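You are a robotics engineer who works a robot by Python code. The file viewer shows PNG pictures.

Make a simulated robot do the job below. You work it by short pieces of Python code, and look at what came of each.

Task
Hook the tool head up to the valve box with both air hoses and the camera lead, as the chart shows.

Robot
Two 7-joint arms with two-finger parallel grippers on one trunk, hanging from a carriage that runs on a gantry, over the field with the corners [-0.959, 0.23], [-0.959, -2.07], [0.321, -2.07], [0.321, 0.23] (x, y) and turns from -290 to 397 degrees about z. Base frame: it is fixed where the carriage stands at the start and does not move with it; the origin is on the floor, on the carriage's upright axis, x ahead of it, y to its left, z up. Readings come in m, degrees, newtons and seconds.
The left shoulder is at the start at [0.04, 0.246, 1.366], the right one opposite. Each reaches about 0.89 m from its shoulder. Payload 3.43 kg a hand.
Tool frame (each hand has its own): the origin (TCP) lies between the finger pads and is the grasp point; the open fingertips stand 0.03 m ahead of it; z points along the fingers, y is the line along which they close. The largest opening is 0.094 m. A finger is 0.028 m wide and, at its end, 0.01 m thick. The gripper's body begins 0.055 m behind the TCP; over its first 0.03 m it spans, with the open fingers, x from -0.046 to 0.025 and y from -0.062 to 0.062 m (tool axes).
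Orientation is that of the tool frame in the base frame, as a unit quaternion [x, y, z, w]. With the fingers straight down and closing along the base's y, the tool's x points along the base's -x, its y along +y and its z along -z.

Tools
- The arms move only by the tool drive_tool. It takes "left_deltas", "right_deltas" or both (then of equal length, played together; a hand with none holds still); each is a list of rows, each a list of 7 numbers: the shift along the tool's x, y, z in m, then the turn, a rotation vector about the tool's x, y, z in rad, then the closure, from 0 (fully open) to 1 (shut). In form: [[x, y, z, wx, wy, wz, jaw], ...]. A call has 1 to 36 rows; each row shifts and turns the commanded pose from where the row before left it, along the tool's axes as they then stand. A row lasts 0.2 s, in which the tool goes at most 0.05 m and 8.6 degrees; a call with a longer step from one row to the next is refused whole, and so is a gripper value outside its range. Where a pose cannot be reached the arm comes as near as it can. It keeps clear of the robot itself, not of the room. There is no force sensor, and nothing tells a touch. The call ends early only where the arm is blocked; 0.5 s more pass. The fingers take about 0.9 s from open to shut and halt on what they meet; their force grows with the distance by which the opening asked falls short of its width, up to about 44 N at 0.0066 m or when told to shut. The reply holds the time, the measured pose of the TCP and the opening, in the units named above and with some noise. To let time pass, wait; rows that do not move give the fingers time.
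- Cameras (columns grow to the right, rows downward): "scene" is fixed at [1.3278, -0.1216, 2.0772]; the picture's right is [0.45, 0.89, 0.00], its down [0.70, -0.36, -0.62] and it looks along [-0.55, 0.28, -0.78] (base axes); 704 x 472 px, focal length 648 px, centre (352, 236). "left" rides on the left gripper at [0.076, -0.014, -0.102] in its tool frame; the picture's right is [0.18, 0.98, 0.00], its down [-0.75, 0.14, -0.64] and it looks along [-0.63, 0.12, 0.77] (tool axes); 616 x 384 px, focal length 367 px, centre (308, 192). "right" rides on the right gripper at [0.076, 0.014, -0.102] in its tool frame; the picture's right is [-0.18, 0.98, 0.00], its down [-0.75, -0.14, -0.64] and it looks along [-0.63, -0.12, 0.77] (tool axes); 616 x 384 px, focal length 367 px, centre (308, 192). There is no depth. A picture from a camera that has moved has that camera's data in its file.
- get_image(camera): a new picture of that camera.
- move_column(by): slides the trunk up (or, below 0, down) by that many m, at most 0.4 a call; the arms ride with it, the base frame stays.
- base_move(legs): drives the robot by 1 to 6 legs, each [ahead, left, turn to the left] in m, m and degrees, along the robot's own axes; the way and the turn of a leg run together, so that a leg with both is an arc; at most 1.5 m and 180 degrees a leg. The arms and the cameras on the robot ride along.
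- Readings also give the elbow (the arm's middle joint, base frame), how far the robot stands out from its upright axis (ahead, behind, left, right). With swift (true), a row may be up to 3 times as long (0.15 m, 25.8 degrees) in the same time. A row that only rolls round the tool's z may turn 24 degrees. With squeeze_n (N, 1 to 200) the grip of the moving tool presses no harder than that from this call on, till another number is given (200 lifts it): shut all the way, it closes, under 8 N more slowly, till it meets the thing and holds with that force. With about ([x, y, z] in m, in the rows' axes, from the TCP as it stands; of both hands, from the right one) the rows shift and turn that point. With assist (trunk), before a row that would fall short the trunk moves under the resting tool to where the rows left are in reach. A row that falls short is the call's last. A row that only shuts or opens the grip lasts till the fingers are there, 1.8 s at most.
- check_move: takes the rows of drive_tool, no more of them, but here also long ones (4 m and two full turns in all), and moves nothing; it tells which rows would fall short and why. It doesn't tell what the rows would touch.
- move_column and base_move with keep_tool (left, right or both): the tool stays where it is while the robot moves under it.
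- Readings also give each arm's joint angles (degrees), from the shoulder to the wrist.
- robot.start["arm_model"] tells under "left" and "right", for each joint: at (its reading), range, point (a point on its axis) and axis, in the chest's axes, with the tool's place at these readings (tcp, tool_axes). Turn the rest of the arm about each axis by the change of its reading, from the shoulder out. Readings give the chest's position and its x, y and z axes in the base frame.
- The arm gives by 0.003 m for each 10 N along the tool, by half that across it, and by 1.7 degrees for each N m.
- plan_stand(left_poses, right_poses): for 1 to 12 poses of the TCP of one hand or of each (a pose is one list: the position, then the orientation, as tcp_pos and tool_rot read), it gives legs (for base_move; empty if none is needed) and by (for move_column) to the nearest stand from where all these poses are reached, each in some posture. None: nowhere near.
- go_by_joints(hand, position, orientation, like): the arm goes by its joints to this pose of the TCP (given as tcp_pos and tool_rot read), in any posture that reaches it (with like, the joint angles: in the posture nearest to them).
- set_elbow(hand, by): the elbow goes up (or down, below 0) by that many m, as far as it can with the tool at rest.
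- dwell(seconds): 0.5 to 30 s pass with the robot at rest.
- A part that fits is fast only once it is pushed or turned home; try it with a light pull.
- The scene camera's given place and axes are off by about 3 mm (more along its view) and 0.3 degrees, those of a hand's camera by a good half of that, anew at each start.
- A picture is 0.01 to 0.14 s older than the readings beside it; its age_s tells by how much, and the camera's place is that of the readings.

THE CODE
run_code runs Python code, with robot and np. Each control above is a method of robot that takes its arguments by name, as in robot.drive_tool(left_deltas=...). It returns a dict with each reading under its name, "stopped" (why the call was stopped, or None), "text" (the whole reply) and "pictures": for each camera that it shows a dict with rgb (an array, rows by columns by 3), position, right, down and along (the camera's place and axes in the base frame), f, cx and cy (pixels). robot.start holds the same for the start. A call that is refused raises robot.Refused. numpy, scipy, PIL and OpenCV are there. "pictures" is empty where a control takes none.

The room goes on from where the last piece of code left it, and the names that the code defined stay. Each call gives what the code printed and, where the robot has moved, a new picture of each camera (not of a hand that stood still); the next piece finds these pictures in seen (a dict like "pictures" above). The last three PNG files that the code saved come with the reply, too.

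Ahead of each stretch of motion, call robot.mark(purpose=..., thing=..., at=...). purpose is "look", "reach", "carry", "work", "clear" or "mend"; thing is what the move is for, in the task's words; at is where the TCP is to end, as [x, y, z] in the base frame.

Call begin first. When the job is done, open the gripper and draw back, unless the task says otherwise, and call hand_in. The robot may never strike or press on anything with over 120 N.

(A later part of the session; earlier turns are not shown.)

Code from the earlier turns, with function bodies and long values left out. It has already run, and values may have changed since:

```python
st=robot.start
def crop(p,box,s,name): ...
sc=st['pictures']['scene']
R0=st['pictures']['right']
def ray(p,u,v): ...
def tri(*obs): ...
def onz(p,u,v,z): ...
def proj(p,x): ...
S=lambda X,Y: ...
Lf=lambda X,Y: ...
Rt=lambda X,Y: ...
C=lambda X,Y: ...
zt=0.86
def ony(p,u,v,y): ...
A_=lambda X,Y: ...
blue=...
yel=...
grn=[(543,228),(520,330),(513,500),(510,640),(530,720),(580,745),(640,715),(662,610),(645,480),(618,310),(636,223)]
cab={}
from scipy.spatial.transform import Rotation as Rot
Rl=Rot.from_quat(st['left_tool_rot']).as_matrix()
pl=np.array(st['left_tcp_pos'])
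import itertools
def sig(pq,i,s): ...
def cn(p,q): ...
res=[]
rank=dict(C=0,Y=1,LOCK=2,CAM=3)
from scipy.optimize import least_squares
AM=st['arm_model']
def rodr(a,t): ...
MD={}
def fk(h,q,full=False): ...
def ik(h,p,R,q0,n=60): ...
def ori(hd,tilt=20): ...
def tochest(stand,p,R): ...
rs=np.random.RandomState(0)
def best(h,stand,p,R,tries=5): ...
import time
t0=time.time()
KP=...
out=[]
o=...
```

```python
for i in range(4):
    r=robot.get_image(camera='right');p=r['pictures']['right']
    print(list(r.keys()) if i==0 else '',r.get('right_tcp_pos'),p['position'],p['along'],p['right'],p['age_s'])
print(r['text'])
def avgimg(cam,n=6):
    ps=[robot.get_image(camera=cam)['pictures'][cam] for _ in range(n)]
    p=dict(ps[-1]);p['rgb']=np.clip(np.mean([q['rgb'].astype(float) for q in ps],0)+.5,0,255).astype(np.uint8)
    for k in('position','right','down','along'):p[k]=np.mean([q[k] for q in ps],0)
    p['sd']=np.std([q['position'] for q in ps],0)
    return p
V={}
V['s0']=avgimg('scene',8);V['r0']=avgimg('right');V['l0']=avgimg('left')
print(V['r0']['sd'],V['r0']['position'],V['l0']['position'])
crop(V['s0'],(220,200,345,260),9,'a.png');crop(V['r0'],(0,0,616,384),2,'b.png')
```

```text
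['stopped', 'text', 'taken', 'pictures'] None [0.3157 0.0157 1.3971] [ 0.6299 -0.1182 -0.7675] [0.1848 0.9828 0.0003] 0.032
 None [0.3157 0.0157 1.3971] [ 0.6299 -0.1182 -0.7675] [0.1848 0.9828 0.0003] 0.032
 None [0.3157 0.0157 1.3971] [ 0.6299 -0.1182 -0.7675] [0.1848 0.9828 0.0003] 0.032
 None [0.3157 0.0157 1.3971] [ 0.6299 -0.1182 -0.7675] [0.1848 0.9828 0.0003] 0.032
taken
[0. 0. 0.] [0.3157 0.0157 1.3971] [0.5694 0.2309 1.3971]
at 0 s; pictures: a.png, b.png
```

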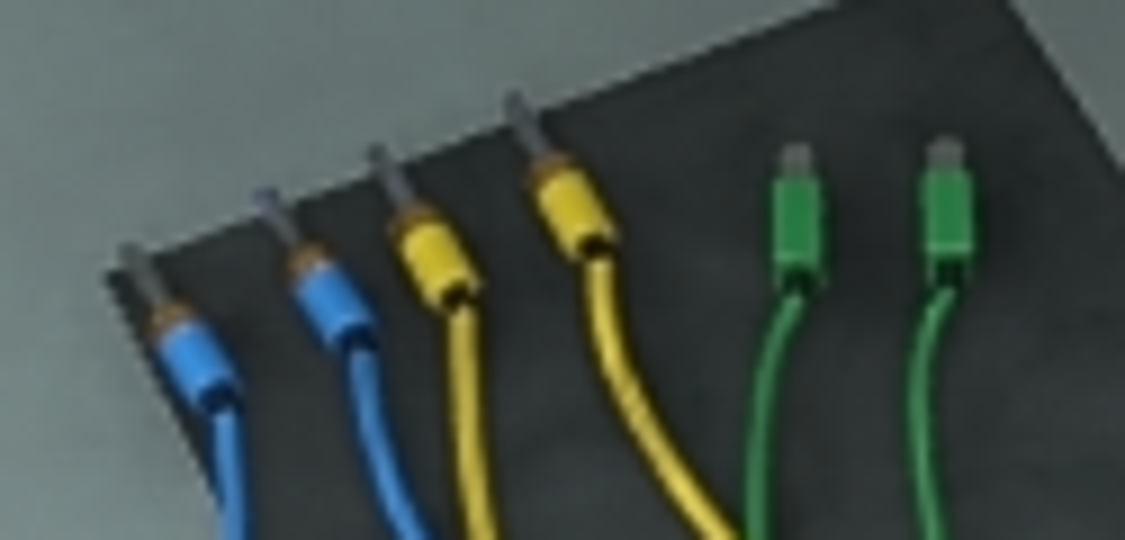

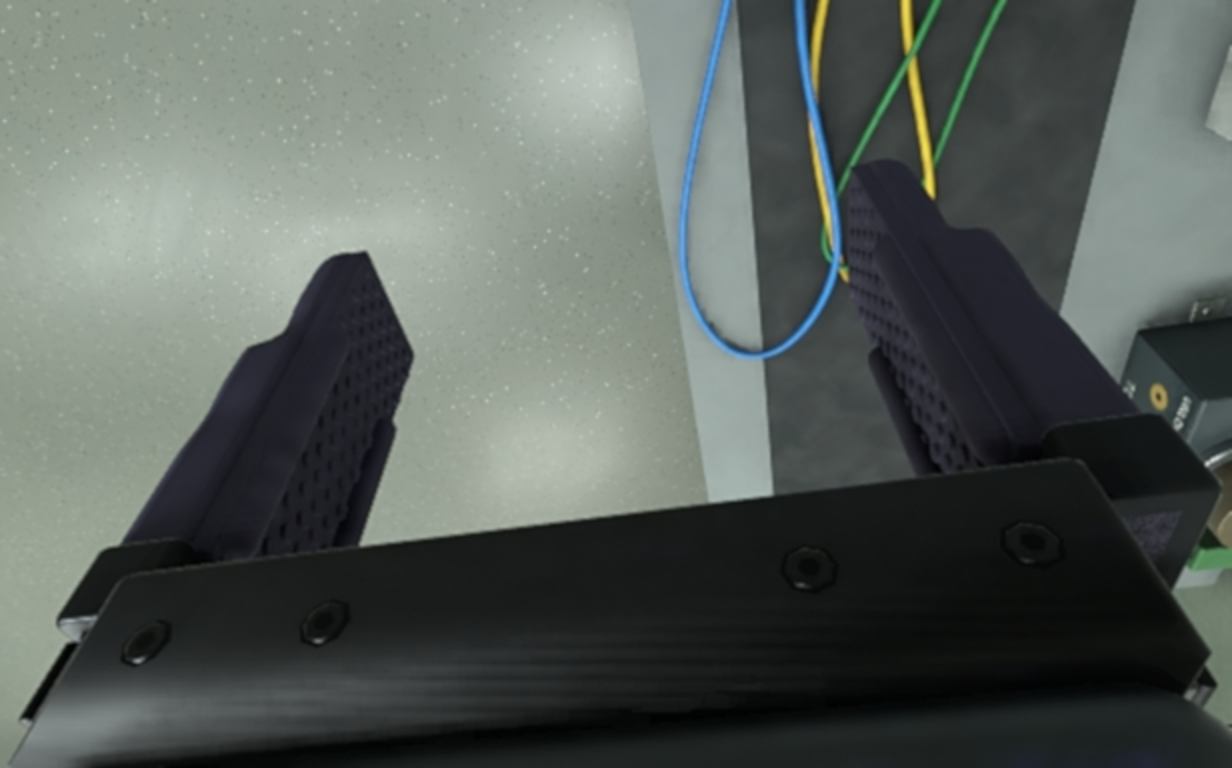

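```python
from scipy.spatial.transform import Slerp
Rr0=Rot.from_quat(st['right_tool_rot']).as_matrix();pr0=np.array(st['right_tcp_pos'])
for q,yy in [((366,252),-.0469),((413,355),-.0469),((851,167),.0469),((848,281),.0469)]:
    o,d=ray(R0,q[0]/2,q[1]/2);o=Rr0.T@(o-pr0);d=Rr0.T@d;print(o+d*(yy-o[1])/d[1])
LOG=[st];last=st
def pose(h,r=None):
    r=r or last
    return np.array(r[h+'_tcp_pos']),Rot.from_quat(r[h+'_tool_rot']).as_matrix()
def rows_for(p0,R0_,wps,step=0.035,astep=7.5,jaw0=0,minrows=1):
    # wps: (p,R,jaw[,n]); straight pieces
    rows=[];p=np.array(p0,float);R=R0_.copy();j=jaw0
    for w in wps:
        p1=np.array(w[0],float);R1=w[1];j1=w[2]
        rv=Rot.from_matrix(R.T@R1).as_rotvec()
        n=max(int(np.ceil(np.linalg.norm(p1-p)/step)),int(np.ceil(np.degrees(np.linalg.norm(rv))/astep)),minrows,w[3] if len(w)>3 else 1)
        pa,Ra=p.copy(),R.copy()
        for i in range(1,n+1):
            pn=pa+(p1-pa)*i/n;Rn=Ra@Rot.from_rotvec(rv*i/n).as_matrix()
            rows.append([*(R.T@(pn-p)),*Rot.from_matrix(R.T@Rn).as_rotvec(),j+(j1-j)*i/n]);p,R=pn,Rn
        j=j1
    return [[float(x) for x in r] for r in rows]
def show(r,keys=('right_tcp_pos','right_tool_rot','right_gripper_width','right_joint angles','right_elbow')):
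    print('stopped:',r['stopped'],'t',r.get('clock'));print(*[f'{k}={r.get(k)}' for k in keys],sep='\n')
STAND=(0.31,-0.19,80,1.3656)
# left park pose: world pose at the final stand -> chest frame (= world frame now)
for P,hd,tl in [((0.17,0.19,1.02),28,35),((0.15,0.20,1.05),30,30),((0.13,0.22,1.08),30,25)]:
    pc,Rc=tochest(STAND,P,ori(hd,tl));q,e,mg=ik('left',pc,Rc,MD['left']['at']);print(pc,np.degrees(q).round(),e,mg)
    pw=pc+[0,0,1.3656]
    rows=rows_for(*pose('left'),[(pw,Rc,0)],step=0.045)
    print(len(rows),robot.check_move(left_deltas=rows)['text'])
```

```text
[ 0.0148 -0.0469  0.0221]
[-0.0106 -0.0469  0.0219]
[0.0114 0.0469 0.0294]
[-0.0146  0.0469  0.0302]
[ 0.3499  0.2039 -0.3456] [ 51.  78. -80. 137. -38. -22.  77.] 2.862698113665067e-16 6.763571850234335
9 every row is in reach
[ 0.3563  0.2253 -0.3156] [ 63.  79. -81. 139. -50. -19.  89.] 2.5296565241492223e-16 5.200021070395154
9 every row is in reach
[ 0.3725  0.2485 -0.2856] [ 76.  78. -85. 137. -61. -11.  95.] 4.2241512681288367e-16 7.286389509410107
8 every row is in reach
at 0 s; pictures: scene
```

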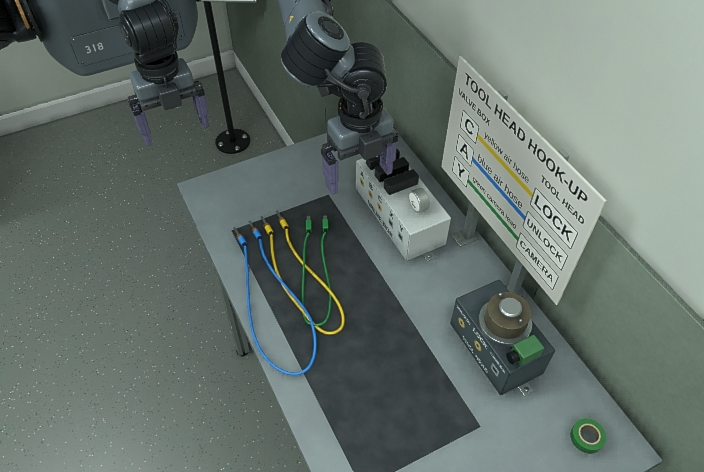

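```python
Ch=lambda X,Y:(sc,430+X/5,50+Y/5)
print(tri(Ch(452,915),Lf(1068,660)),tri(Ch(430,980),Lf(988,568)),tri(Ch(465,872),Lf(1110,702)))
print('table back edge',onz(*Lf(1110,0),0.86),onz(*Lf(487,1050),0.86))
for q in [(236,66),(260,100),(290,141)]:print('wall foot',onz(sc,*q,0))
def arc(d,th):
    t=np.radians(th);Vm=np.array([[np.sin(t),-(1-np.cos(t))],[1-np.cos(t),np.sin(t)]])/t
    return np.linalg.solve(Vm,d)
al=arc(np.array([0.305,-0.205]),82);print(al)
for s in np.linspace(.1,1,10):
    t=np.radians(82)*s;Vm=np.array([[np.sin(t),-(1-np.cos(t))],[1-np.cos(t),np.sin(t)]])/t
    b=Vm@(al*s);Rz=np.array([[np.cos(t),-np.sin(t)],[np.sin(t),np.cos(t)]])
    print(round(s,1),b,'hand corner',b+Rz@[0.697,0.246+0.07],b+Rz@[0.697,0.246-0.07],'elbow',b+Rz@[0.345,0.338])
```

```text
(array([0.753 , 0.5546, 1.0618]), [0.005267486128040309, 0.005267486128040294]) (array([0.7519, 0.5555, 1.0159]), [0.004585206503871882, 0.004585206503871935]) (array([0.7513, 0.555 , 1.0843]), [0.0031622387052857403, 0.003162238705285729])
table back edge [0.6195 0.6047 0.86  ] [1.1716 0.6077 0.86  ]
wall foot [-1.412   0.6003  0.    ]
wall foot [-1.1053  0.61    0.    ]
wall foot [-0.7717  0.6248  0.    ]
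[ 0.1044 -0.387 ]
0.1 [ 0.0132 -0.0378] hand corner [0.658  0.3744] [0.6779 0.2358] elbow [0.3064 0.3459]
0.2 [ 0.0316 -0.0734] hand corner [0.611  0.4266] [0.6505 0.2922] elbow [0.2671 0.3483]
0.3 [ 0.0549 -0.1059] hand corner [0.5571 0.4715] [0.6154 0.3442] elbow [0.2279 0.345 ]
0.4 [ 0.0826 -0.1349] hand corner [0.4973 0.5083] [0.5732 0.3907] elbow [0.1895 0.3361]
0.5 [ 0.1142 -0.1595] hand corner [0.4329 0.5362] [0.5247 0.4306] elbow [0.1528 0.3219]
0.6 [ 0.1489 -0.1794] hand corner [0.3652 0.5547] [0.4711 0.4632] elbow [0.1185 0.3026]
0.7 [ 0.1862 -0.1942] hand corner [0.2955 0.5633] [0.4134 0.4878] elbow [0.0873 0.2786]
0.8 [ 0.2251 -0.2035] hand corner [0.2253 0.5618] [0.3528 0.504 ] elbow [0.0598 0.2504]
0.9 [ 0.265  -0.2071] hand corner [0.156  0.5504] [0.2905 0.5113] elbow [0.0367 0.2185]
1.0 [ 0.305 -0.205] hand corner [0.0891 0.5292] [0.2277 0.5097] elbow [0.0183 0.1837]
at 0 s; pictures: none, as the robot has not moved
```

```python
a1=arc(np.array([0.12,-0.235]),58)
c,s_=np.cos(np.radians(58)),np.sin(np.radians(58));d=np.array([0.185,0.033]);a2=arc(np.array([c*d[0]+s_*d[1],-s_*d[0]+c*d[1]]),24)
legs=[[*map(float,a1),58],[*map(float,a2),24]];print(legs)
robot.mark(purpose='reach',thing='green camera lead',at=[0.358,0.184,1.293])
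last=robot.base_move(legs=legs);LOG.append(last);print(last['text'])
for k,v in last['pictures'].items():V[k[0]+'1']=v
```

```text
[[-0.009370913812820228, -0.27531845427764795, 58], [0.09497641700525974, -0.16375100098192927, 24]]
clock: 4.5
left_tcp_pos: [0.1471, 0.4741, 1.2939]
left_tool_rot: [-0.658, 0.753, -0.001, 0.0]
left_gripper_width: 0.0938
left_joint angles: [120.7, 5.4, -144.1, 41.4, -83.6, 56.9, 113.7]
left_elbow: [0.0962, 0.1761, 1.5199]
right_tcp_pos: [0.3553, 0.1878, 1.295]
right_tool_rot: [-0.658, 0.753, 0.001, 0.0]
right_gripper_width: 0.0938
right_joint angles: [136.3, 10.1, -107.8, 106.6, -67.4, 41.0, -172.5]
right_elbow: [0.6173, 0.0411, 1.6041]
trunk travel left (down, up): [-0.519, 0.262]
robot x, y, heading: [0.3056, -0.1995, 82.6]
stands out: [0.697, 0.094, 0.338, 0.343]
chest position: [0.3055, -0.1997, 1.3662]
chest axes: [[0.1342, 0.991, 0.0], [-0.991, 0.1342, -0.0001], [-0.0001, 0.0, 1.0]]
at 4 s; pictures: scene, right, left
```

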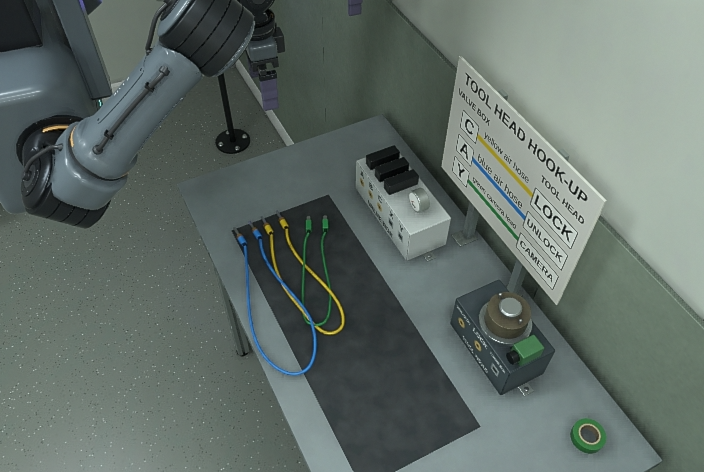

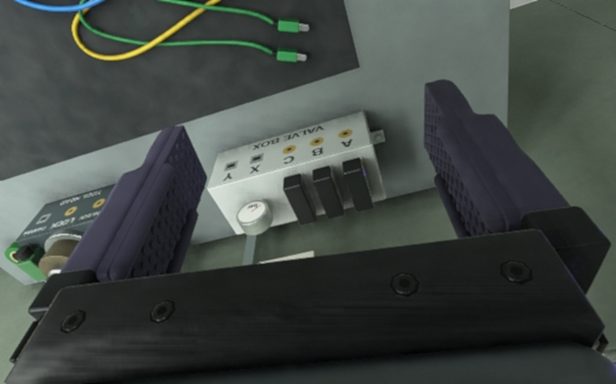

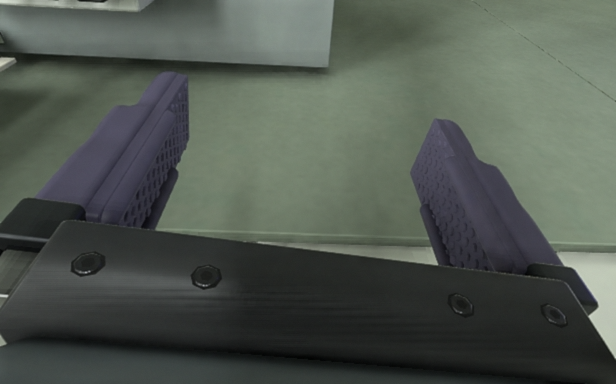

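```python
crop(V['r1'],(200,100,400,240),6,'a.png');crop(V['r1'],(40,0,370,80),4.5,'b.png');crop(V['r1'],(0,170,130,290),8,'c.png')
print({k:v for k,v in V['r1'].items() if k!='rgb'})
```

```text
Traceback (most recent call last):
  File "code12", line 2, in <module>
    crop(V['r1'],(200,100,400,240),6,'a.png');crop(V['r1'],(40,0,370,80),4.5,'b.png');crop(V['r1'],(0,170,130,290),8,'c.png')
         ~^^^^^^
KeyError: 'r1'
at 4 s; pictures: none, as the robot has not moved
```

```python
for k,v in seen.items():V[k[0]+'1']=v
crop(V['r1'],(200,100,400,240),6,'a.png');crop(V['r1'],(40,0,370,80),4.5,'b.png');crop(V['r1'],(0,170,130,290),8,'c.png')
print({k:v for k,v in V['r1'].items() if k!='rgb'})
```

```text
{'position': array([0.3324, 0.1147, 1.3968]), 'right': array([-0.9494,  0.3142,  0.0008]), 'down': array([0.2414, 0.728 , 0.6417]), 'along': array([ 0.2011,  0.6094, -0.7669]), 'f': 366.6, 'cx': 308.0, 'cy': 192.0, 'age_s': 0.036}
at 4 s; pictures: a.png, b.png, c.png
```

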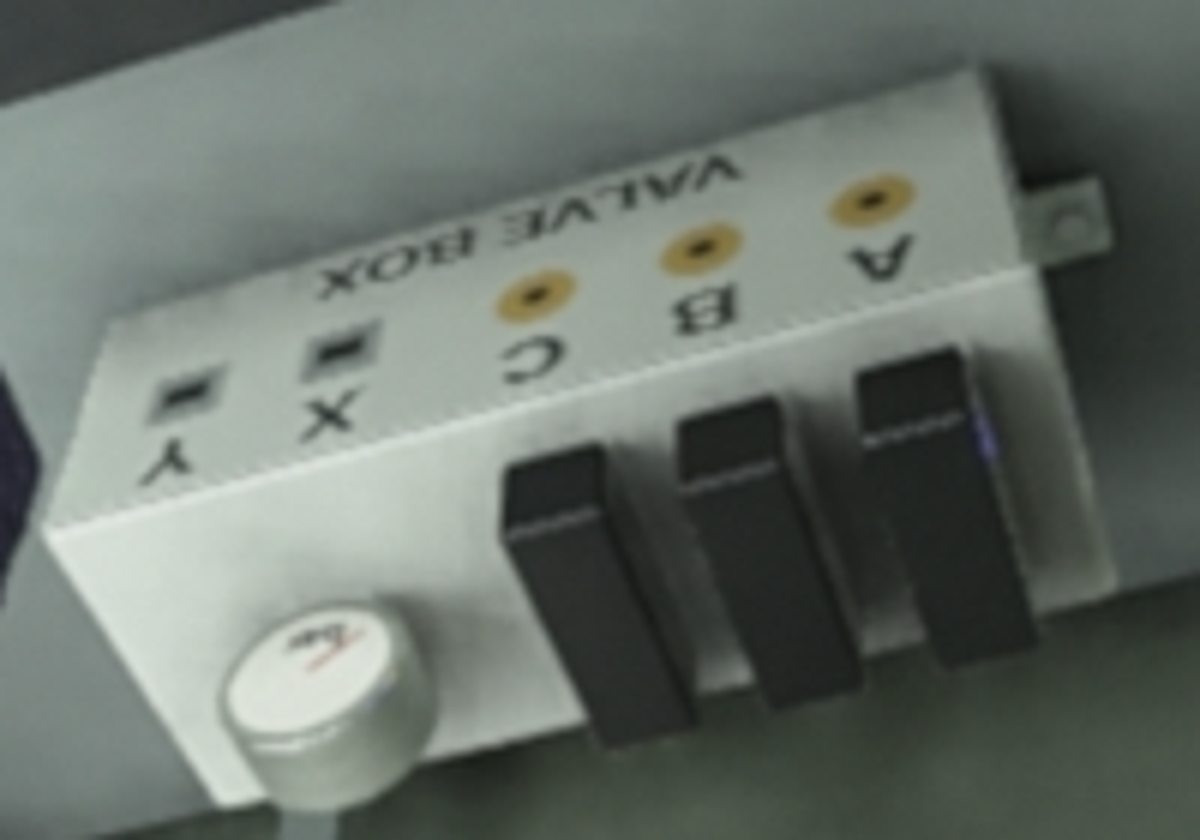

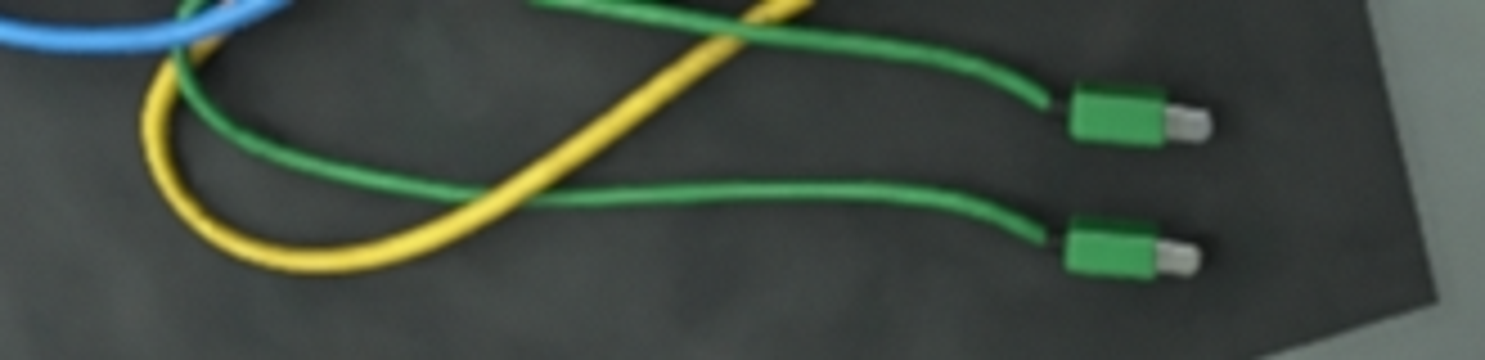

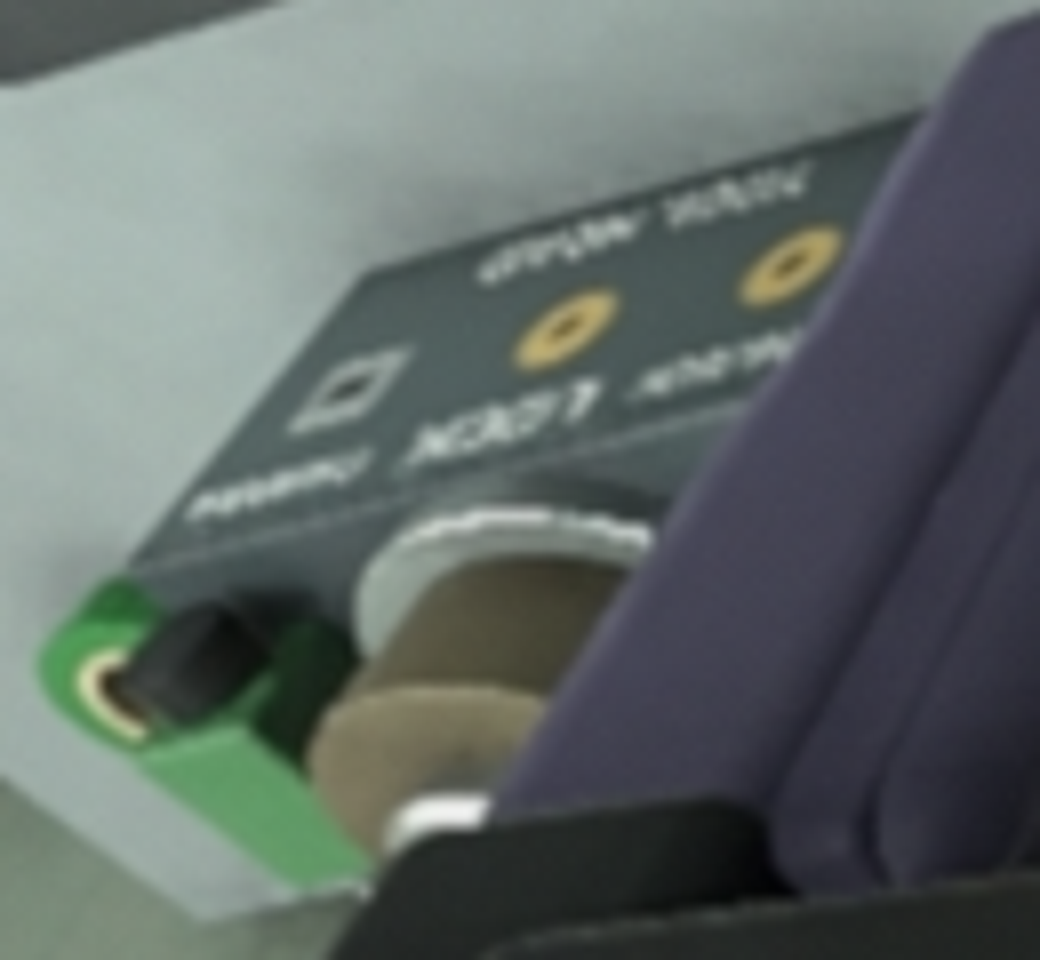

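```python
import cv2
from scipy import ndimage as ndi
def ring_center(p,u,v,rad):
    im=p['rgb'].astype(float);H,W=im.shape[:2]
    yy,xx=np.mgrid[:H,:W];m=((xx+.5-u)**2+(yy+.5-v)**2)<rad**2
    o=im[...,0]-im[...,2];bg=np.percentile(o[m],15);w=np.clip(o-bg-0.12*(o[m].max()-bg),0,None)*m
    return float((w*(xx+.5)).sum()/w.sum()),float((w*(yy+.5)).sum()/w.sum())
OBS=[]  # (view, name, u, v, sigma)
def add(view,name,uv,s=0.4):
    global OBS
    OBS=[o for o in OBS if not(o[0]==view and o[1]==name)]+[(view,name,float(uv[0]),float(uv[1]),s)]
for view,name,uv,rad in [('s0','A',A_(224,364)[1:],6),('s0','B',A_(284,451)[1:],6),('s0','C',A_(346,539)[1:],6),('s0','UN',S(220,438)[1:],7),('s0','LOCK',S(334,599)[1:],7),
   ('l0','UN',Lf(374,489)[1:],10),('l0','LOCK',Lf(324,621)[1:],10),('r0','UN',Rt(1053,793)[1:],9),
   ('r1','A',(200+872/6,100+201/6),10),('r1','B',(200+702/6,100+249/6),10),('r1','C',(200+536/6,100+296/6),10),('r1','LOCK',(567/8,170+329/8),10),('r1','UN',(791/8,170+265/8),9)]:
    c=ring_center(V[view],*uv,rad);print(view,name,np.round(uv,2),np.round(c,2));add(view,name,c,0.25)
for view,name,uv in [('s0','X',A_(425,651)[1:]),('s0','Y',A_(492,746)[1:]),('s0','CAM',S(455,770)[1:]),('l0','CAM',Lf(281,740)[1:]),('r1','X',(200+341/6,100+350/6)),('r1','Y',(200+187/6,100+394/6)),('r1','CAM',(350/8,170+388/8)),
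  ('s0','mFL',C(652,27)[1:]),('r1','mFL',(40+1438/4.5,301/4.5)),('s0','mFR',(480,427)),('l0','mFR',Lf(80,758)[1:]),
  ('s0','hTL',S(187,272)[1:]),('l0','hTL',Lf(437,468)[1:]),('r0','hTL',Rt(1140,803)[1:]),('s0','hBL',S(143,440)[1:]),('l0','hBL',Lf(383,347)[1:]),('r0','hBL',Rt(1013,661)[1:]),
  ('s0','hTR',S(562,792)[1:]),('l0','hTR',Lf(277,862)[1:]),('r1','hTR',(125/8,170+572/8)),('s0','hBR',S(497,944)[1:]),('l0','hBR',Lf(248,718)[1:]),('r1','hBR',(368/8,170+272/8)),
  ('s0','vTR',A_(562,737)[1:]),('r1','vTR',(200+45/6,100+530/6)),('s0','vBR',A_(537,910)[1:]),('r1','vBR',(200+112/6,100+320/6)),('r0','vBR',Rt(1148,252)[1:]),('s0','vTL',A_(187,215)[1:]),('r1','vTL',(200+1035/6,100+265/6)),('s0','vBL',A_(183,402)[1:]),('r1','vBL',(200+975/6,100+65/6))]:
    add(view,name,uv,0.6)
# hand-camera nominal mount (tool frame)
def camR(p):
    M=np.c_[p['right'],p['down'],p['along']];U,_,Wt=np.linalg.svd(M);return U@Wt
MR=np.diag([-1,1,-1.]).T@camR(R0);print(MR)
MR=Rot.from_matrix([Rot.from_quat(r['right_tool_rot']).as_matrix().T@camR(V[k]) for r,k in((LOG[0],'r0'),(LOG[1],'r1'))]).mean().as_matrix()
for r,k in((LOG[0],'r0'),(LOG[1],'r1')):
    p_,R_=pose('right',r);print(R_.T@(V[k]['position']-p_))
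MP=np.array([0.076,0.014,-0.102])
CAL={'s':np.zeros(6),'l':np.zeros(6),'r':np.zeros(6)}
def corr(p,c):
    R=camR(p);Rn=R@Rot.from_rotvec(c[3:]).as_matrix();q=dict(p)
    q['position']=np.array(p['position'])+R@c[:3];q['right'],q['down'],q['along']=Rn.T;return q
def cv_(k):return corr(V[k],CAL[k[0]])
FING=[((366/2,252/2),-1,1),((413/2,355/2),-1,-1),((851/2,167/2),1,1),((848/2,281/2),1,-1)]
toolcam=dict(position=MP,right=MR[:,0],down=MR[:,1],along=MR[:,2],f=366.6,cx=308.,cy=192.)
PTS={}
EXTRA=[]
def bundle(verbose=True):
    names=sorted({o[1] for o in OBS if sum(1 for q in OBS if q[1]==o[1])>1})
    x0=np.r_[CAL['s'],CAL['l'],CAL['r'],0.013,0.027,np.concatenate([PTS[n] if n in PTS else tri(*[(V[o[0]],o[2],o[3]) for o in OBS if o[1]==n])[0] for n in names])]
    ob=[o for o in OBS if o[1] in names];views=sorted({o[0] for o in ob})
    def f(x):
        cal=dict(s=x[:6],l=x[6:12],r=x[12:18]);P=dict(zip(names,x[20:].reshape(-1,3)));cs={k:corr(V[k],cal[k[0]]) for k in views}
        r=[(proj(cs[o[0]],P[o[1]])-o[2:4])/o[4] for o in ob]
        r.append(cal['s']/np.array([.003,.003,.008,.005,.005,.005]))
        for k in'lr':r.append(cal[k]/np.array([.0018,.0018,.003,.003,.003,.003]))
        tc=corr(toolcam,cal['r'])
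        for uv,sy,sx in FING:r.append((proj(tc,[sx*x[18],sy*0.0469,x[19]])-uv)/1.0)
        for e in EXTRA:r.append(np.atleast_1d(e(P,tc)))
        return np.concatenate(r)
    s=least_squares(f,x0,x_scale=0.001,loss='soft_l1',f_scale=2.0);x=s.x
    cov=np.linalg.pinv(s.jac.T@s.jac);sd=np.sqrt(np.diag(cov))
    CAL.update(s=x[:6],l=x[6:12],r=x[12:18]);PTS.update(dict(zip(names,x[20:].reshape(-1,3))))
    if verbose:
        for k,i in(('s',0),('l',6),('r',12)):print(k,(CAL[k][:3]*1e3).round(2),np.degrees(CAL[k][3:]).round(3),'sd',(sd[i:i+3]*1e3).round(2),np.degrees(sd[i+3:i+6]).round(3))
        print('finger',x[18:20])
        for i,n in enumerate(names):print(n,PTS[n],(sd[20+3*i:23+3*i]*1e3).round(1))
        res=f(x)[:2*len(ob)].reshape(-1,2);print('rms',np.sqrt((res**2).mean()),[(o[0],o[1],(r_*o[4]).round(1).tolist()) for o,r_ in zip(ob,res) if np.abs(r_).max()>2.2]);print('fing',f(x)[2*len(ob)+18:2*len(ob)+26])
bundle()
```

```text
s0 A [362. 182.] [362.06 182.42]
s0 B [370.57 194.43] [370.63 194.54]
s0 C [379.43 207.  ] [379.56 207.07]
s0 UN [461.43 322.57] [461.55 322.7 ]
s0 LOCK [477.71 345.57] [477.87 345.74]
l0 UN [393.5  122.25] [393.62 122.27]
l0 LOCK [381.   155.25] [381.06 155.61]
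r0 UN [579.25 198.25] [579.52 198.5 ]
r1 A [345.33 133.5 ] [345.47 133.7 ]
r1 B [317.  141.5] [316.94 141.76]
r1 C [289.33 149.33] [289.39 149.54]
r1 LOCK [ 70.88 211.12] [ 70.8  211.26]
r1 UN [ 98.88 203.12] [ 98.9 203.3]
[[-0.1848 -0.7543 -0.63  ]
 [ 0.9828 -0.1421 -0.1182]
 [-0.0003 -0.641   0.7676]]
[ 0.076   0.0138 -0.1032]
[ 0.0754  0.013  -0.1019]
s [ 1.65 -0.34 -2.42] [ 0.061  0.292 -0.06 ] sd [2.95 2.79 7.31] [0.149 0.151 0.15 ]
l [-0.66  0.18  0.24] [ 0.008 -0.047  0.032] sd [1.45 1.58 2.44] [0.145 0.138 0.157]
r [1.03 0.24 1.38] [0.259 0.045 0.063] sd [0.32 1.33 1.57] [0.084 0.088 0.08 ]
finger [0.0127 0.0275]
A [0.367  0.406  0.9123] [0.9 3.6 6.1]
B [0.4122 0.4057 0.9126] [1.2 3.3 5.6]
C [0.4573 0.4057 0.9125] [1.5 3.1 5.3]
CAM [0.935  0.4057 0.9112] [3.8 2.3 3.6]
LOCK [0.8744 0.4056 0.9115] [3.5 2.2 3.6]
UN [0.8138 0.4055 0.9117] [3.2 2.3 3.7]
X [0.5123 0.4052 0.9122] [2.  3.1 5.1]
Y [0.5575 0.4053 0.912 ] [2.3 2.9 4.8]
hBL [0.7802 0.4073 0.8593] [3.1 2.5 4.4]
hBR [0.9676 0.4075 0.8571] [4.  2.4 3.9]
hTL [0.781  0.4075 0.9544] [3.1 2.4 3.8]
hTR [0.9678 0.4081 0.9545] [3.9 2.3 3.3]
mFL [0.3223 0.3346 0.8581] [1.  3.3 7.4]
mFR [1.0045 0.3337 0.8575] [4.1 2.2 4. ]
vBL [0.3342 0.4055 0.8607] [1.1 4.1 7.3]
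vBR [0.591  0.4065 0.8608] [2.4 2.9 4.9]
vTL [0.332  0.4089 0.9549] [1.  4.1 6.4]
vTR [0.5919 0.4081 0.9537] [2.5 2.8 4.4]
rms 0.39300540570798476 []
fing [ 0.475  -0.1487  0.0085 -1.2442 -0.3799  0.299   0.1621  1.8576]
at 4 s; pictures: none, as the robot has not moved
```

```python
zm=0.860;TILT=18
B1=lambda X,Y:(cv_('r1'),40+X/4.5,Y/4.5)
for n,(a,b,t) in dict(g1=((1072,118),(1164,123),(1213,126)),g2=((1066,252),(1156,257),(1201,260))).items():
    pa,pb=onz(*B1(*a),zm+.012),onz(*B1(*b),zm+.012);pt=onz(*B1(*t),zm+.008);d=pb-pa
    print(n,pa,pb,pt,np.degrees(np.arctan2(d[1],d[0])),np.linalg.norm(d))
def hv(hd):return np.array([np.cos(np.radians(hd)),np.sin(np.radians(hd)),0])
def tcp_from_tip(G,R):return np.array(G)-0.029*R[:,2]
def rows_path(p0,R0_,samples):
    rows=[];p=np.array(p0,float);R=R0_
    for pn,Rn,j in samples:
        rows.append([float(x) for x in [*(R.T@(pn-p)),*Rot.from_matrix(R.T@Rn).as_rotvec(),j]]);p,R=np.array(pn),Rn
    return rows
def campose(p):
    R=camR(p)@MR.T;return np.array(p['position'])-R@MP,R
p0,R0_=campose(V['r1']);print(p0,Rot.from_matrix(R0_).as_quat())
Pg=np.array([0.425,0.232,0.985])
N=35;smp=[]
for i in range(1,N+1):
    s=i/N;sm=s*s*(3-2*s)
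    smp.append((p0+(Pg-p0)*np.array([s,s,0.4*s+0.6*sm]),ori(82.3+(157-360-82.3)*s,TILT*np.clip((s-.45)/.55,0,1)),0.3*s))
rows=rows_path(p0,R0_,smp);print(np.degrees(np.linalg.norm(np.array(rows)[:,3:6],axis=1)).max())
print(robot.check_move(right_deltas=rows)['text'])
```

```text
g1 [0.4141 0.24   0.872 ] [0.3883 0.2501 0.872 ] [0.3749 0.2566 0.868 ] 158.6892909507448 0.02761187924465461
g2 [0.4304 0.2767 0.872 ] [0.404  0.2871 0.872 ] [0.3912 0.2938 0.868 ] 158.45899603024236 0.02840149354303011
[0.3564 0.1883 1.2949] [-0.6581  0.7529  0.0007  0.0002]
8.204794873301628
every row is in reach
at 4 s; pictures: scene
```

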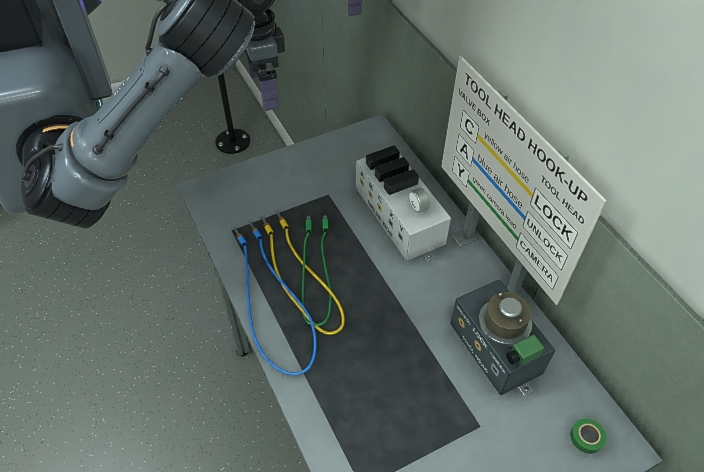

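```python
def drive(rows,key=None,**kw):
    global last
    last=robot.drive_tool(right_deltas=rows,**kw);LOG.append(last)
    if key:
        V['r'+key]=robot.get_image(camera='right')['pictures']['right'];V['s'+key]=robot.get_image(camera='scene')['pictures']['scene'];KEYS[key]=last
    show(last)
    if key:
        p_,R_=campose(V['r'+key]);print('campose',p_,'hd',np.degrees(np.arctan2(-R_[0,1],R_[1,1])).round(2),'tilt',np.degrees(np.arcsin(-R_[2,0])).round(2),'roll',np.degrees(np.arcsin(R_[2,1])).round(2))
    return last
KEYS={'0':LOG[0],'1':LOG[1]}
Pg=np.array([0.447,0.226,0.965]);smp=[]
for i in range(1,N+1):
    s=i/N;sm=s*s*(3-2*s)
    smp.append((p0+(Pg-p0)*np.array([s,s,0.6*s+0.4*sm]),ori(82.3+(158.5-360-82.3)*s,TILT*np.clip((s-.45)/.55,0,1)),0.25*s))
rows=rows_path(p0,R0_,smp)
robot.mark(purpose='reach',thing='green camera lead',at=Pg.tolist())
drive(rows,'2');print(last['text'])
crop(V['r2'],(0,0,616,384),2.2,'a.png')
```

```text
stopped: None t 12.1
right_tcp_pos=[0.4466, 0.2268, 0.9638]
right_tool_rot=[0.971, -0.184, -0.152, -0.029]
right_gripper_width=0.0705
right_joint angles=[78.6, 35.6, -102.1, 105.5, -56.2, -11.1, 78.8]
right_elbow=[0.765, 0.0684, 1.2984]
campose [0.4471 0.2257 0.9652] hd 158.51 tilt 17.88 roll -0.02
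clock: 12.1
left_tcp_pos: [0.1471, 0.4741, 1.2937]
left_tool_rot: [-0.658, 0.753, -0.001, 0.0]
left_gripper_width: 0.0938
left_joint angles: [120.8, 5.0, -144.8, 41.0, -83.7, 57.7, 113.4]
left_elbow: [0.0937, 0.1769, 1.5147]
right_tcp_pos: [0.4466, 0.2268, 0.9638]
right_tool_rot: [0.971, -0.184, -0.152, -0.029]
right_gripper_width: 0.0705
right_joint angles: [78.6, 35.6, -102.1, 105.5, -56.2, -11.1, 78.8]
right_elbow: [0.765, 0.0684, 1.2984]
right joints allow a turn about the tool's z of: [100.0, -270.0]
trunk travel left (down, up): [-0.519, 0.262]
robot x, y, heading: [0.306, -0.1993, 82.6]
stands out: [0.696, 0.094, 0.336, 0.49]
chest position: [0.3052, -0.1999, 1.3636]
chest axes: [[0.1337, 0.991, -0.0001], [-0.991, 0.1337, 0.0], [0.0, 0.0001, 1.0]]
at 12 s; pictures: scene, right, a.png
```

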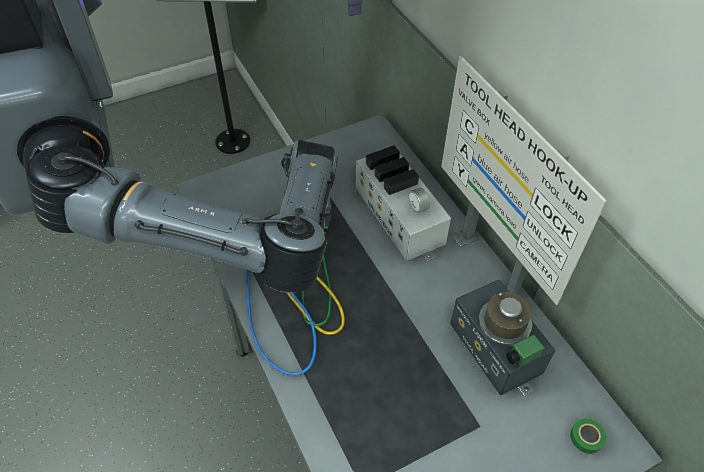

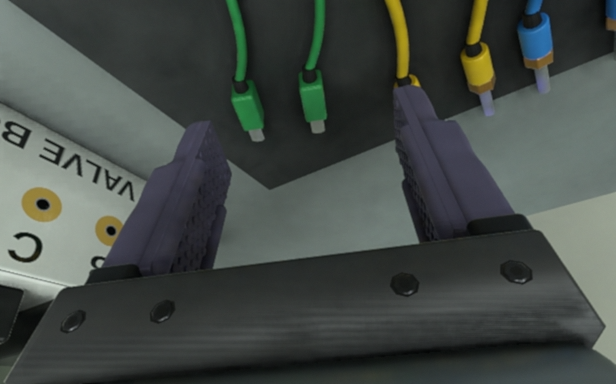

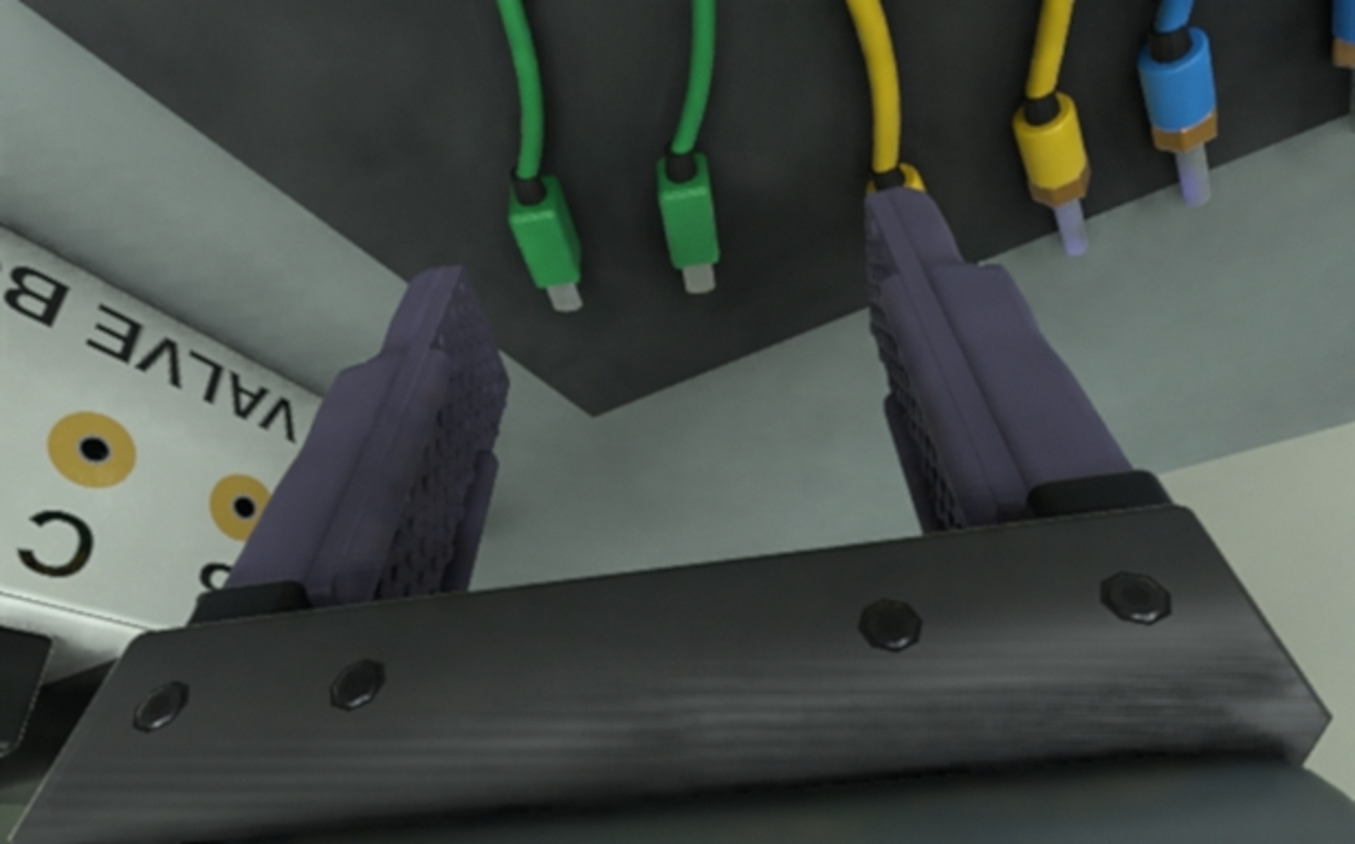

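```python
crop(V['r2'],(220,55,340,200),8,'a.png');crop(V['r2'],(440,0,616,130),7,'b.png');crop(V['r2'],(0,150,140,290),7,'c.png')
```

```text
at 12 s; pictures: a.png, b.png, c.png
```

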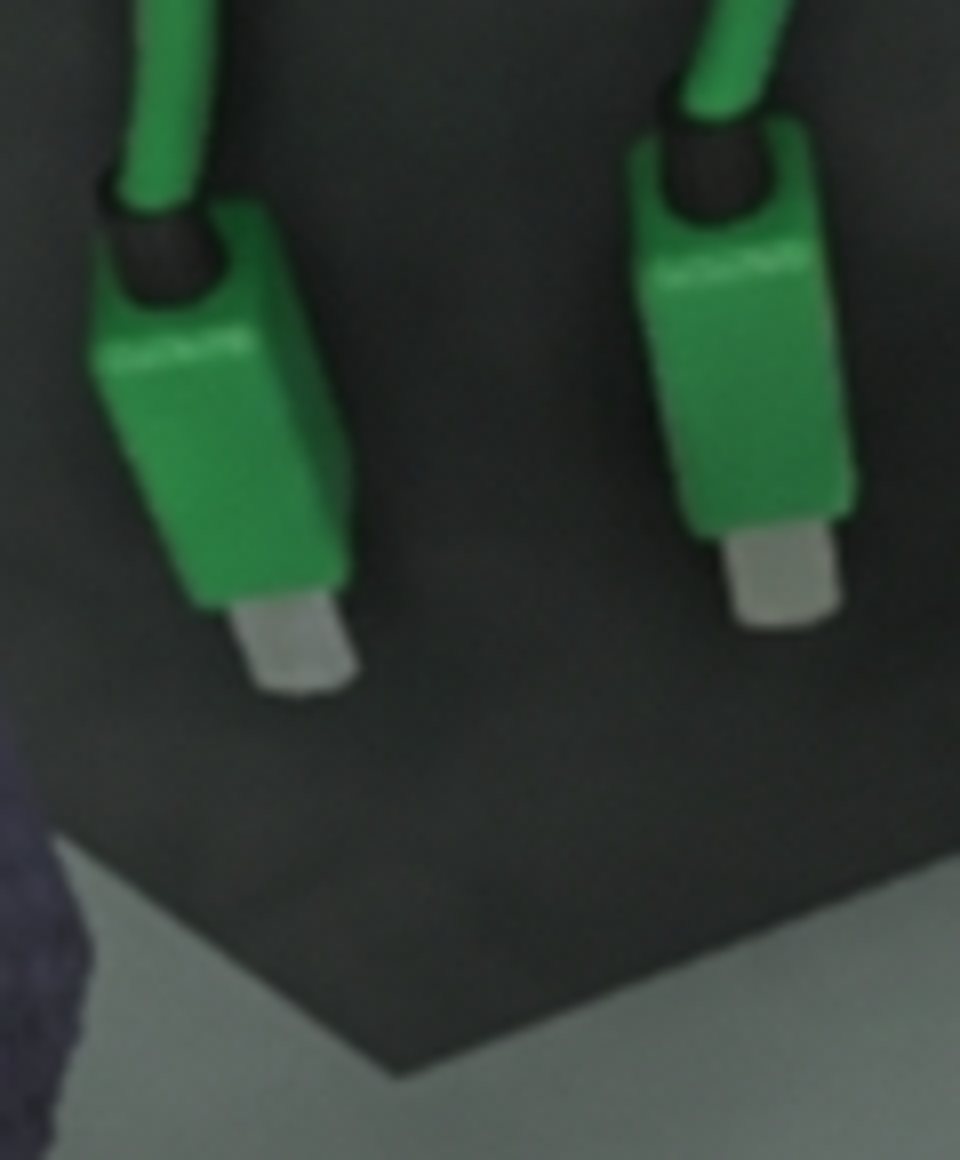

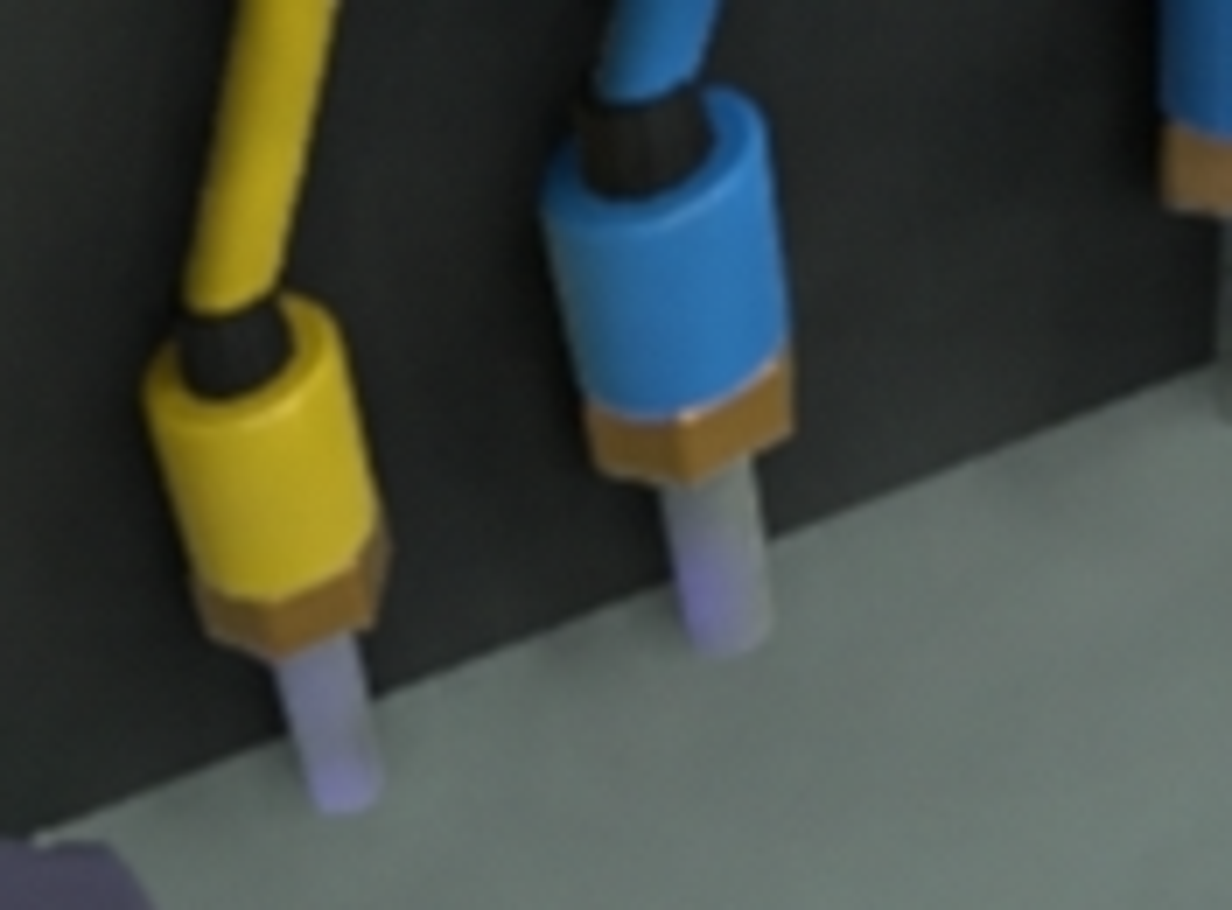

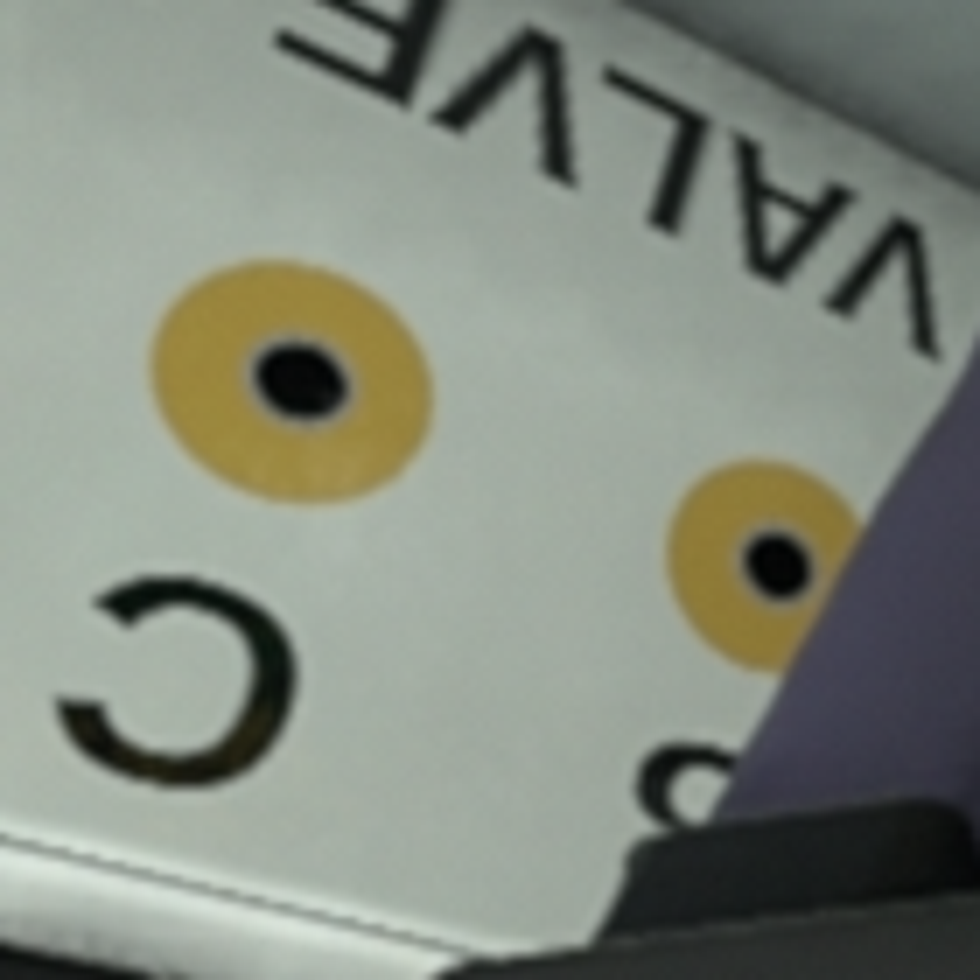

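```python
G2=lambda X,Y:(220+X/8,55+Y/8);G1=lambda X,Y:(40+X/4.5,Y/4.5)
add('r2','C',(301/7,150+381/7),.3);add('r2','B',(778/7,150+566/7),.3);add('r2','mFL',G2(398,1080),.3)
add('r2','g1r',G2(730,262),.5);add('r2','g1f',G2(774,527),.5);add('r2','g2r',G2(175,348),.5);add('r2','g2f',G2(272,598),.5);add('r2','g1t',G2(788,625),.6);add('r2','g2t',G2(308,690),.6)
add('r1','g1r',G1(1073,118),.5);add('r1','g1f',G1(1164,124),.5);add('r1','g2r',G1(1067,252),.5);add('r1','g2f',G1(1156,258),.5);add('r1','g1t',G1(1213,126),.6);add('r1','g2t',G1(1201,260),.6)
for k in 'mFL','mFR':pass
EXTRA=[lambda P,tc:(P['mFL'][2]-P['mFR'][2])/0.0003]
bundle()
```

```text
s [ 1.68 -1.12  4.05] [ 0.191  0.235 -0.142] sd [2.9  2.83 5.44] [0.107 0.111 0.141]
l [-0.38  0.03 -1.15] [-0.007 -0.017  0.006] sd [1.37 1.42 2.3 ] [0.135 0.132 0.153]
r [ 0.93  1.46 -0.71] [0.213 0.114 0.033] sd [0.32 1.14 1.22] [0.058 0.083 0.077]
finger [0.0128 0.0254]
A [0.3663 0.4042 0.9181] [0.6 0.8 1.6]
B [0.4111 0.404  0.9181] [0.6 0.6 1.4]
C [0.4559 0.404  0.9182] [0.6 0.7 1.4]
CAM [0.9307 0.4045 0.9167] [1.8 1.4 2.1]
LOCK [0.8705 0.4044 0.9171] [1.4 1.2 1.8]
UN [0.8104 0.4042 0.9173] [1.2 1.1 1.7]
X [0.5107 0.4036 0.9179] [1.  1.3 2.2]
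Y [0.5555 0.4038 0.9177] [1.1 1.3 2.2]
g1f [0.3874 0.2491 0.8809] [0.7 0.4 1.4]
g1r [0.4123 0.2383 0.8814] [0.6 0.4 1.4]
g1t [0.3741 0.2553 0.878 ] [0.8 0.5 1.5]
g2f [0.403  0.286  0.8805] [0.7 0.6 1.5]
g2r [0.4283 0.2746 0.8818] [0.6 0.6 1.5]
g2t [0.3903 0.2923 0.8778] [0.8 0.7 1.5]
hBL [0.777  0.4058 0.8656] [1.4 1.4 2.2]
hBR [0.9629 0.4064 0.863 ] [2.  1.6 2.3]
hTL [0.7779 0.406  0.9598] [1.4 1.3 2. ]
hTR [0.9633 0.4069 0.9597] [1.9 1.5 2. ]
mFL [0.322  0.3338 0.8647] [0.9 0.7 1.5]
mFR [0.9995 0.3329 0.8647] [1.9 1.5 1.5]
vBL [0.3336 0.4037 0.867 ] [1.1 1.8 3.1]
vBR [0.589  0.4048 0.8668] [1.1 1.3 2.1]
vTL [0.3315 0.407  0.9604] [1.  1.6 2.6]
vTR [0.5898 0.4065 0.959 ] [1.1 1.2 2. ]
rms 0.41129103128751077 []
fing [ 0.533  -0.1732  0.1348 -1.0092 -0.9048  0.6044 -0.3991  2.385 ]
at 12 s; pictures: none, as the robot has not moved
```

```python
def jaw(w):return float(np.clip(1-w/0.0938,0,1))
def cur(key):return campose(V['r'+key])
ZG=0.8975
def grasp_pose(front,hd,back=0.0145,z=ZG,tilt=TILT):
    R=ori(hd,tilt);G=np.array(front)-back*hv(hd);p=G-0.027*R[:,2];p[2]=z;return p,R
pg,Rg=grasp_pose(PTS['g1f'],157);print(pg)
p0,R0_=cur('2')
rows=rows_for(p0,R0_,[(pg+[0.004,-0.002,0.03],Rg,jaw(.032),3),(pg+[0,0,0.008],Rg,jaw(.032),2),(pg,Rg,jaw(.032),2)],jaw0=.25)
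robot.mark(purpose='reach',thing='green camera lead',at=pg.tolist())
drive(rows,'3')
crop(V['r3'],(180,40,420,280),5,'a.png')
```

```text
[0.4085 0.2402 0.8975]
stopped: None t 13.9
right_tcp_pos=[0.4077, 0.2402, 0.8956]
right_tool_rot=[0.968, -0.199, -0.153, -0.03]
right_gripper_width=0.0317
right_joint angles=[71.5, 26.4, -104.4, 93.2, -49.8, -14.0, 75.9]
right_elbow=[0.7159, 0.0873, 1.2552]
campose [0.4079 0.2401 0.8982] hd 156.9 tilt 17.86 roll 0.09
at 14 s; pictures: scene, right, a.png
```

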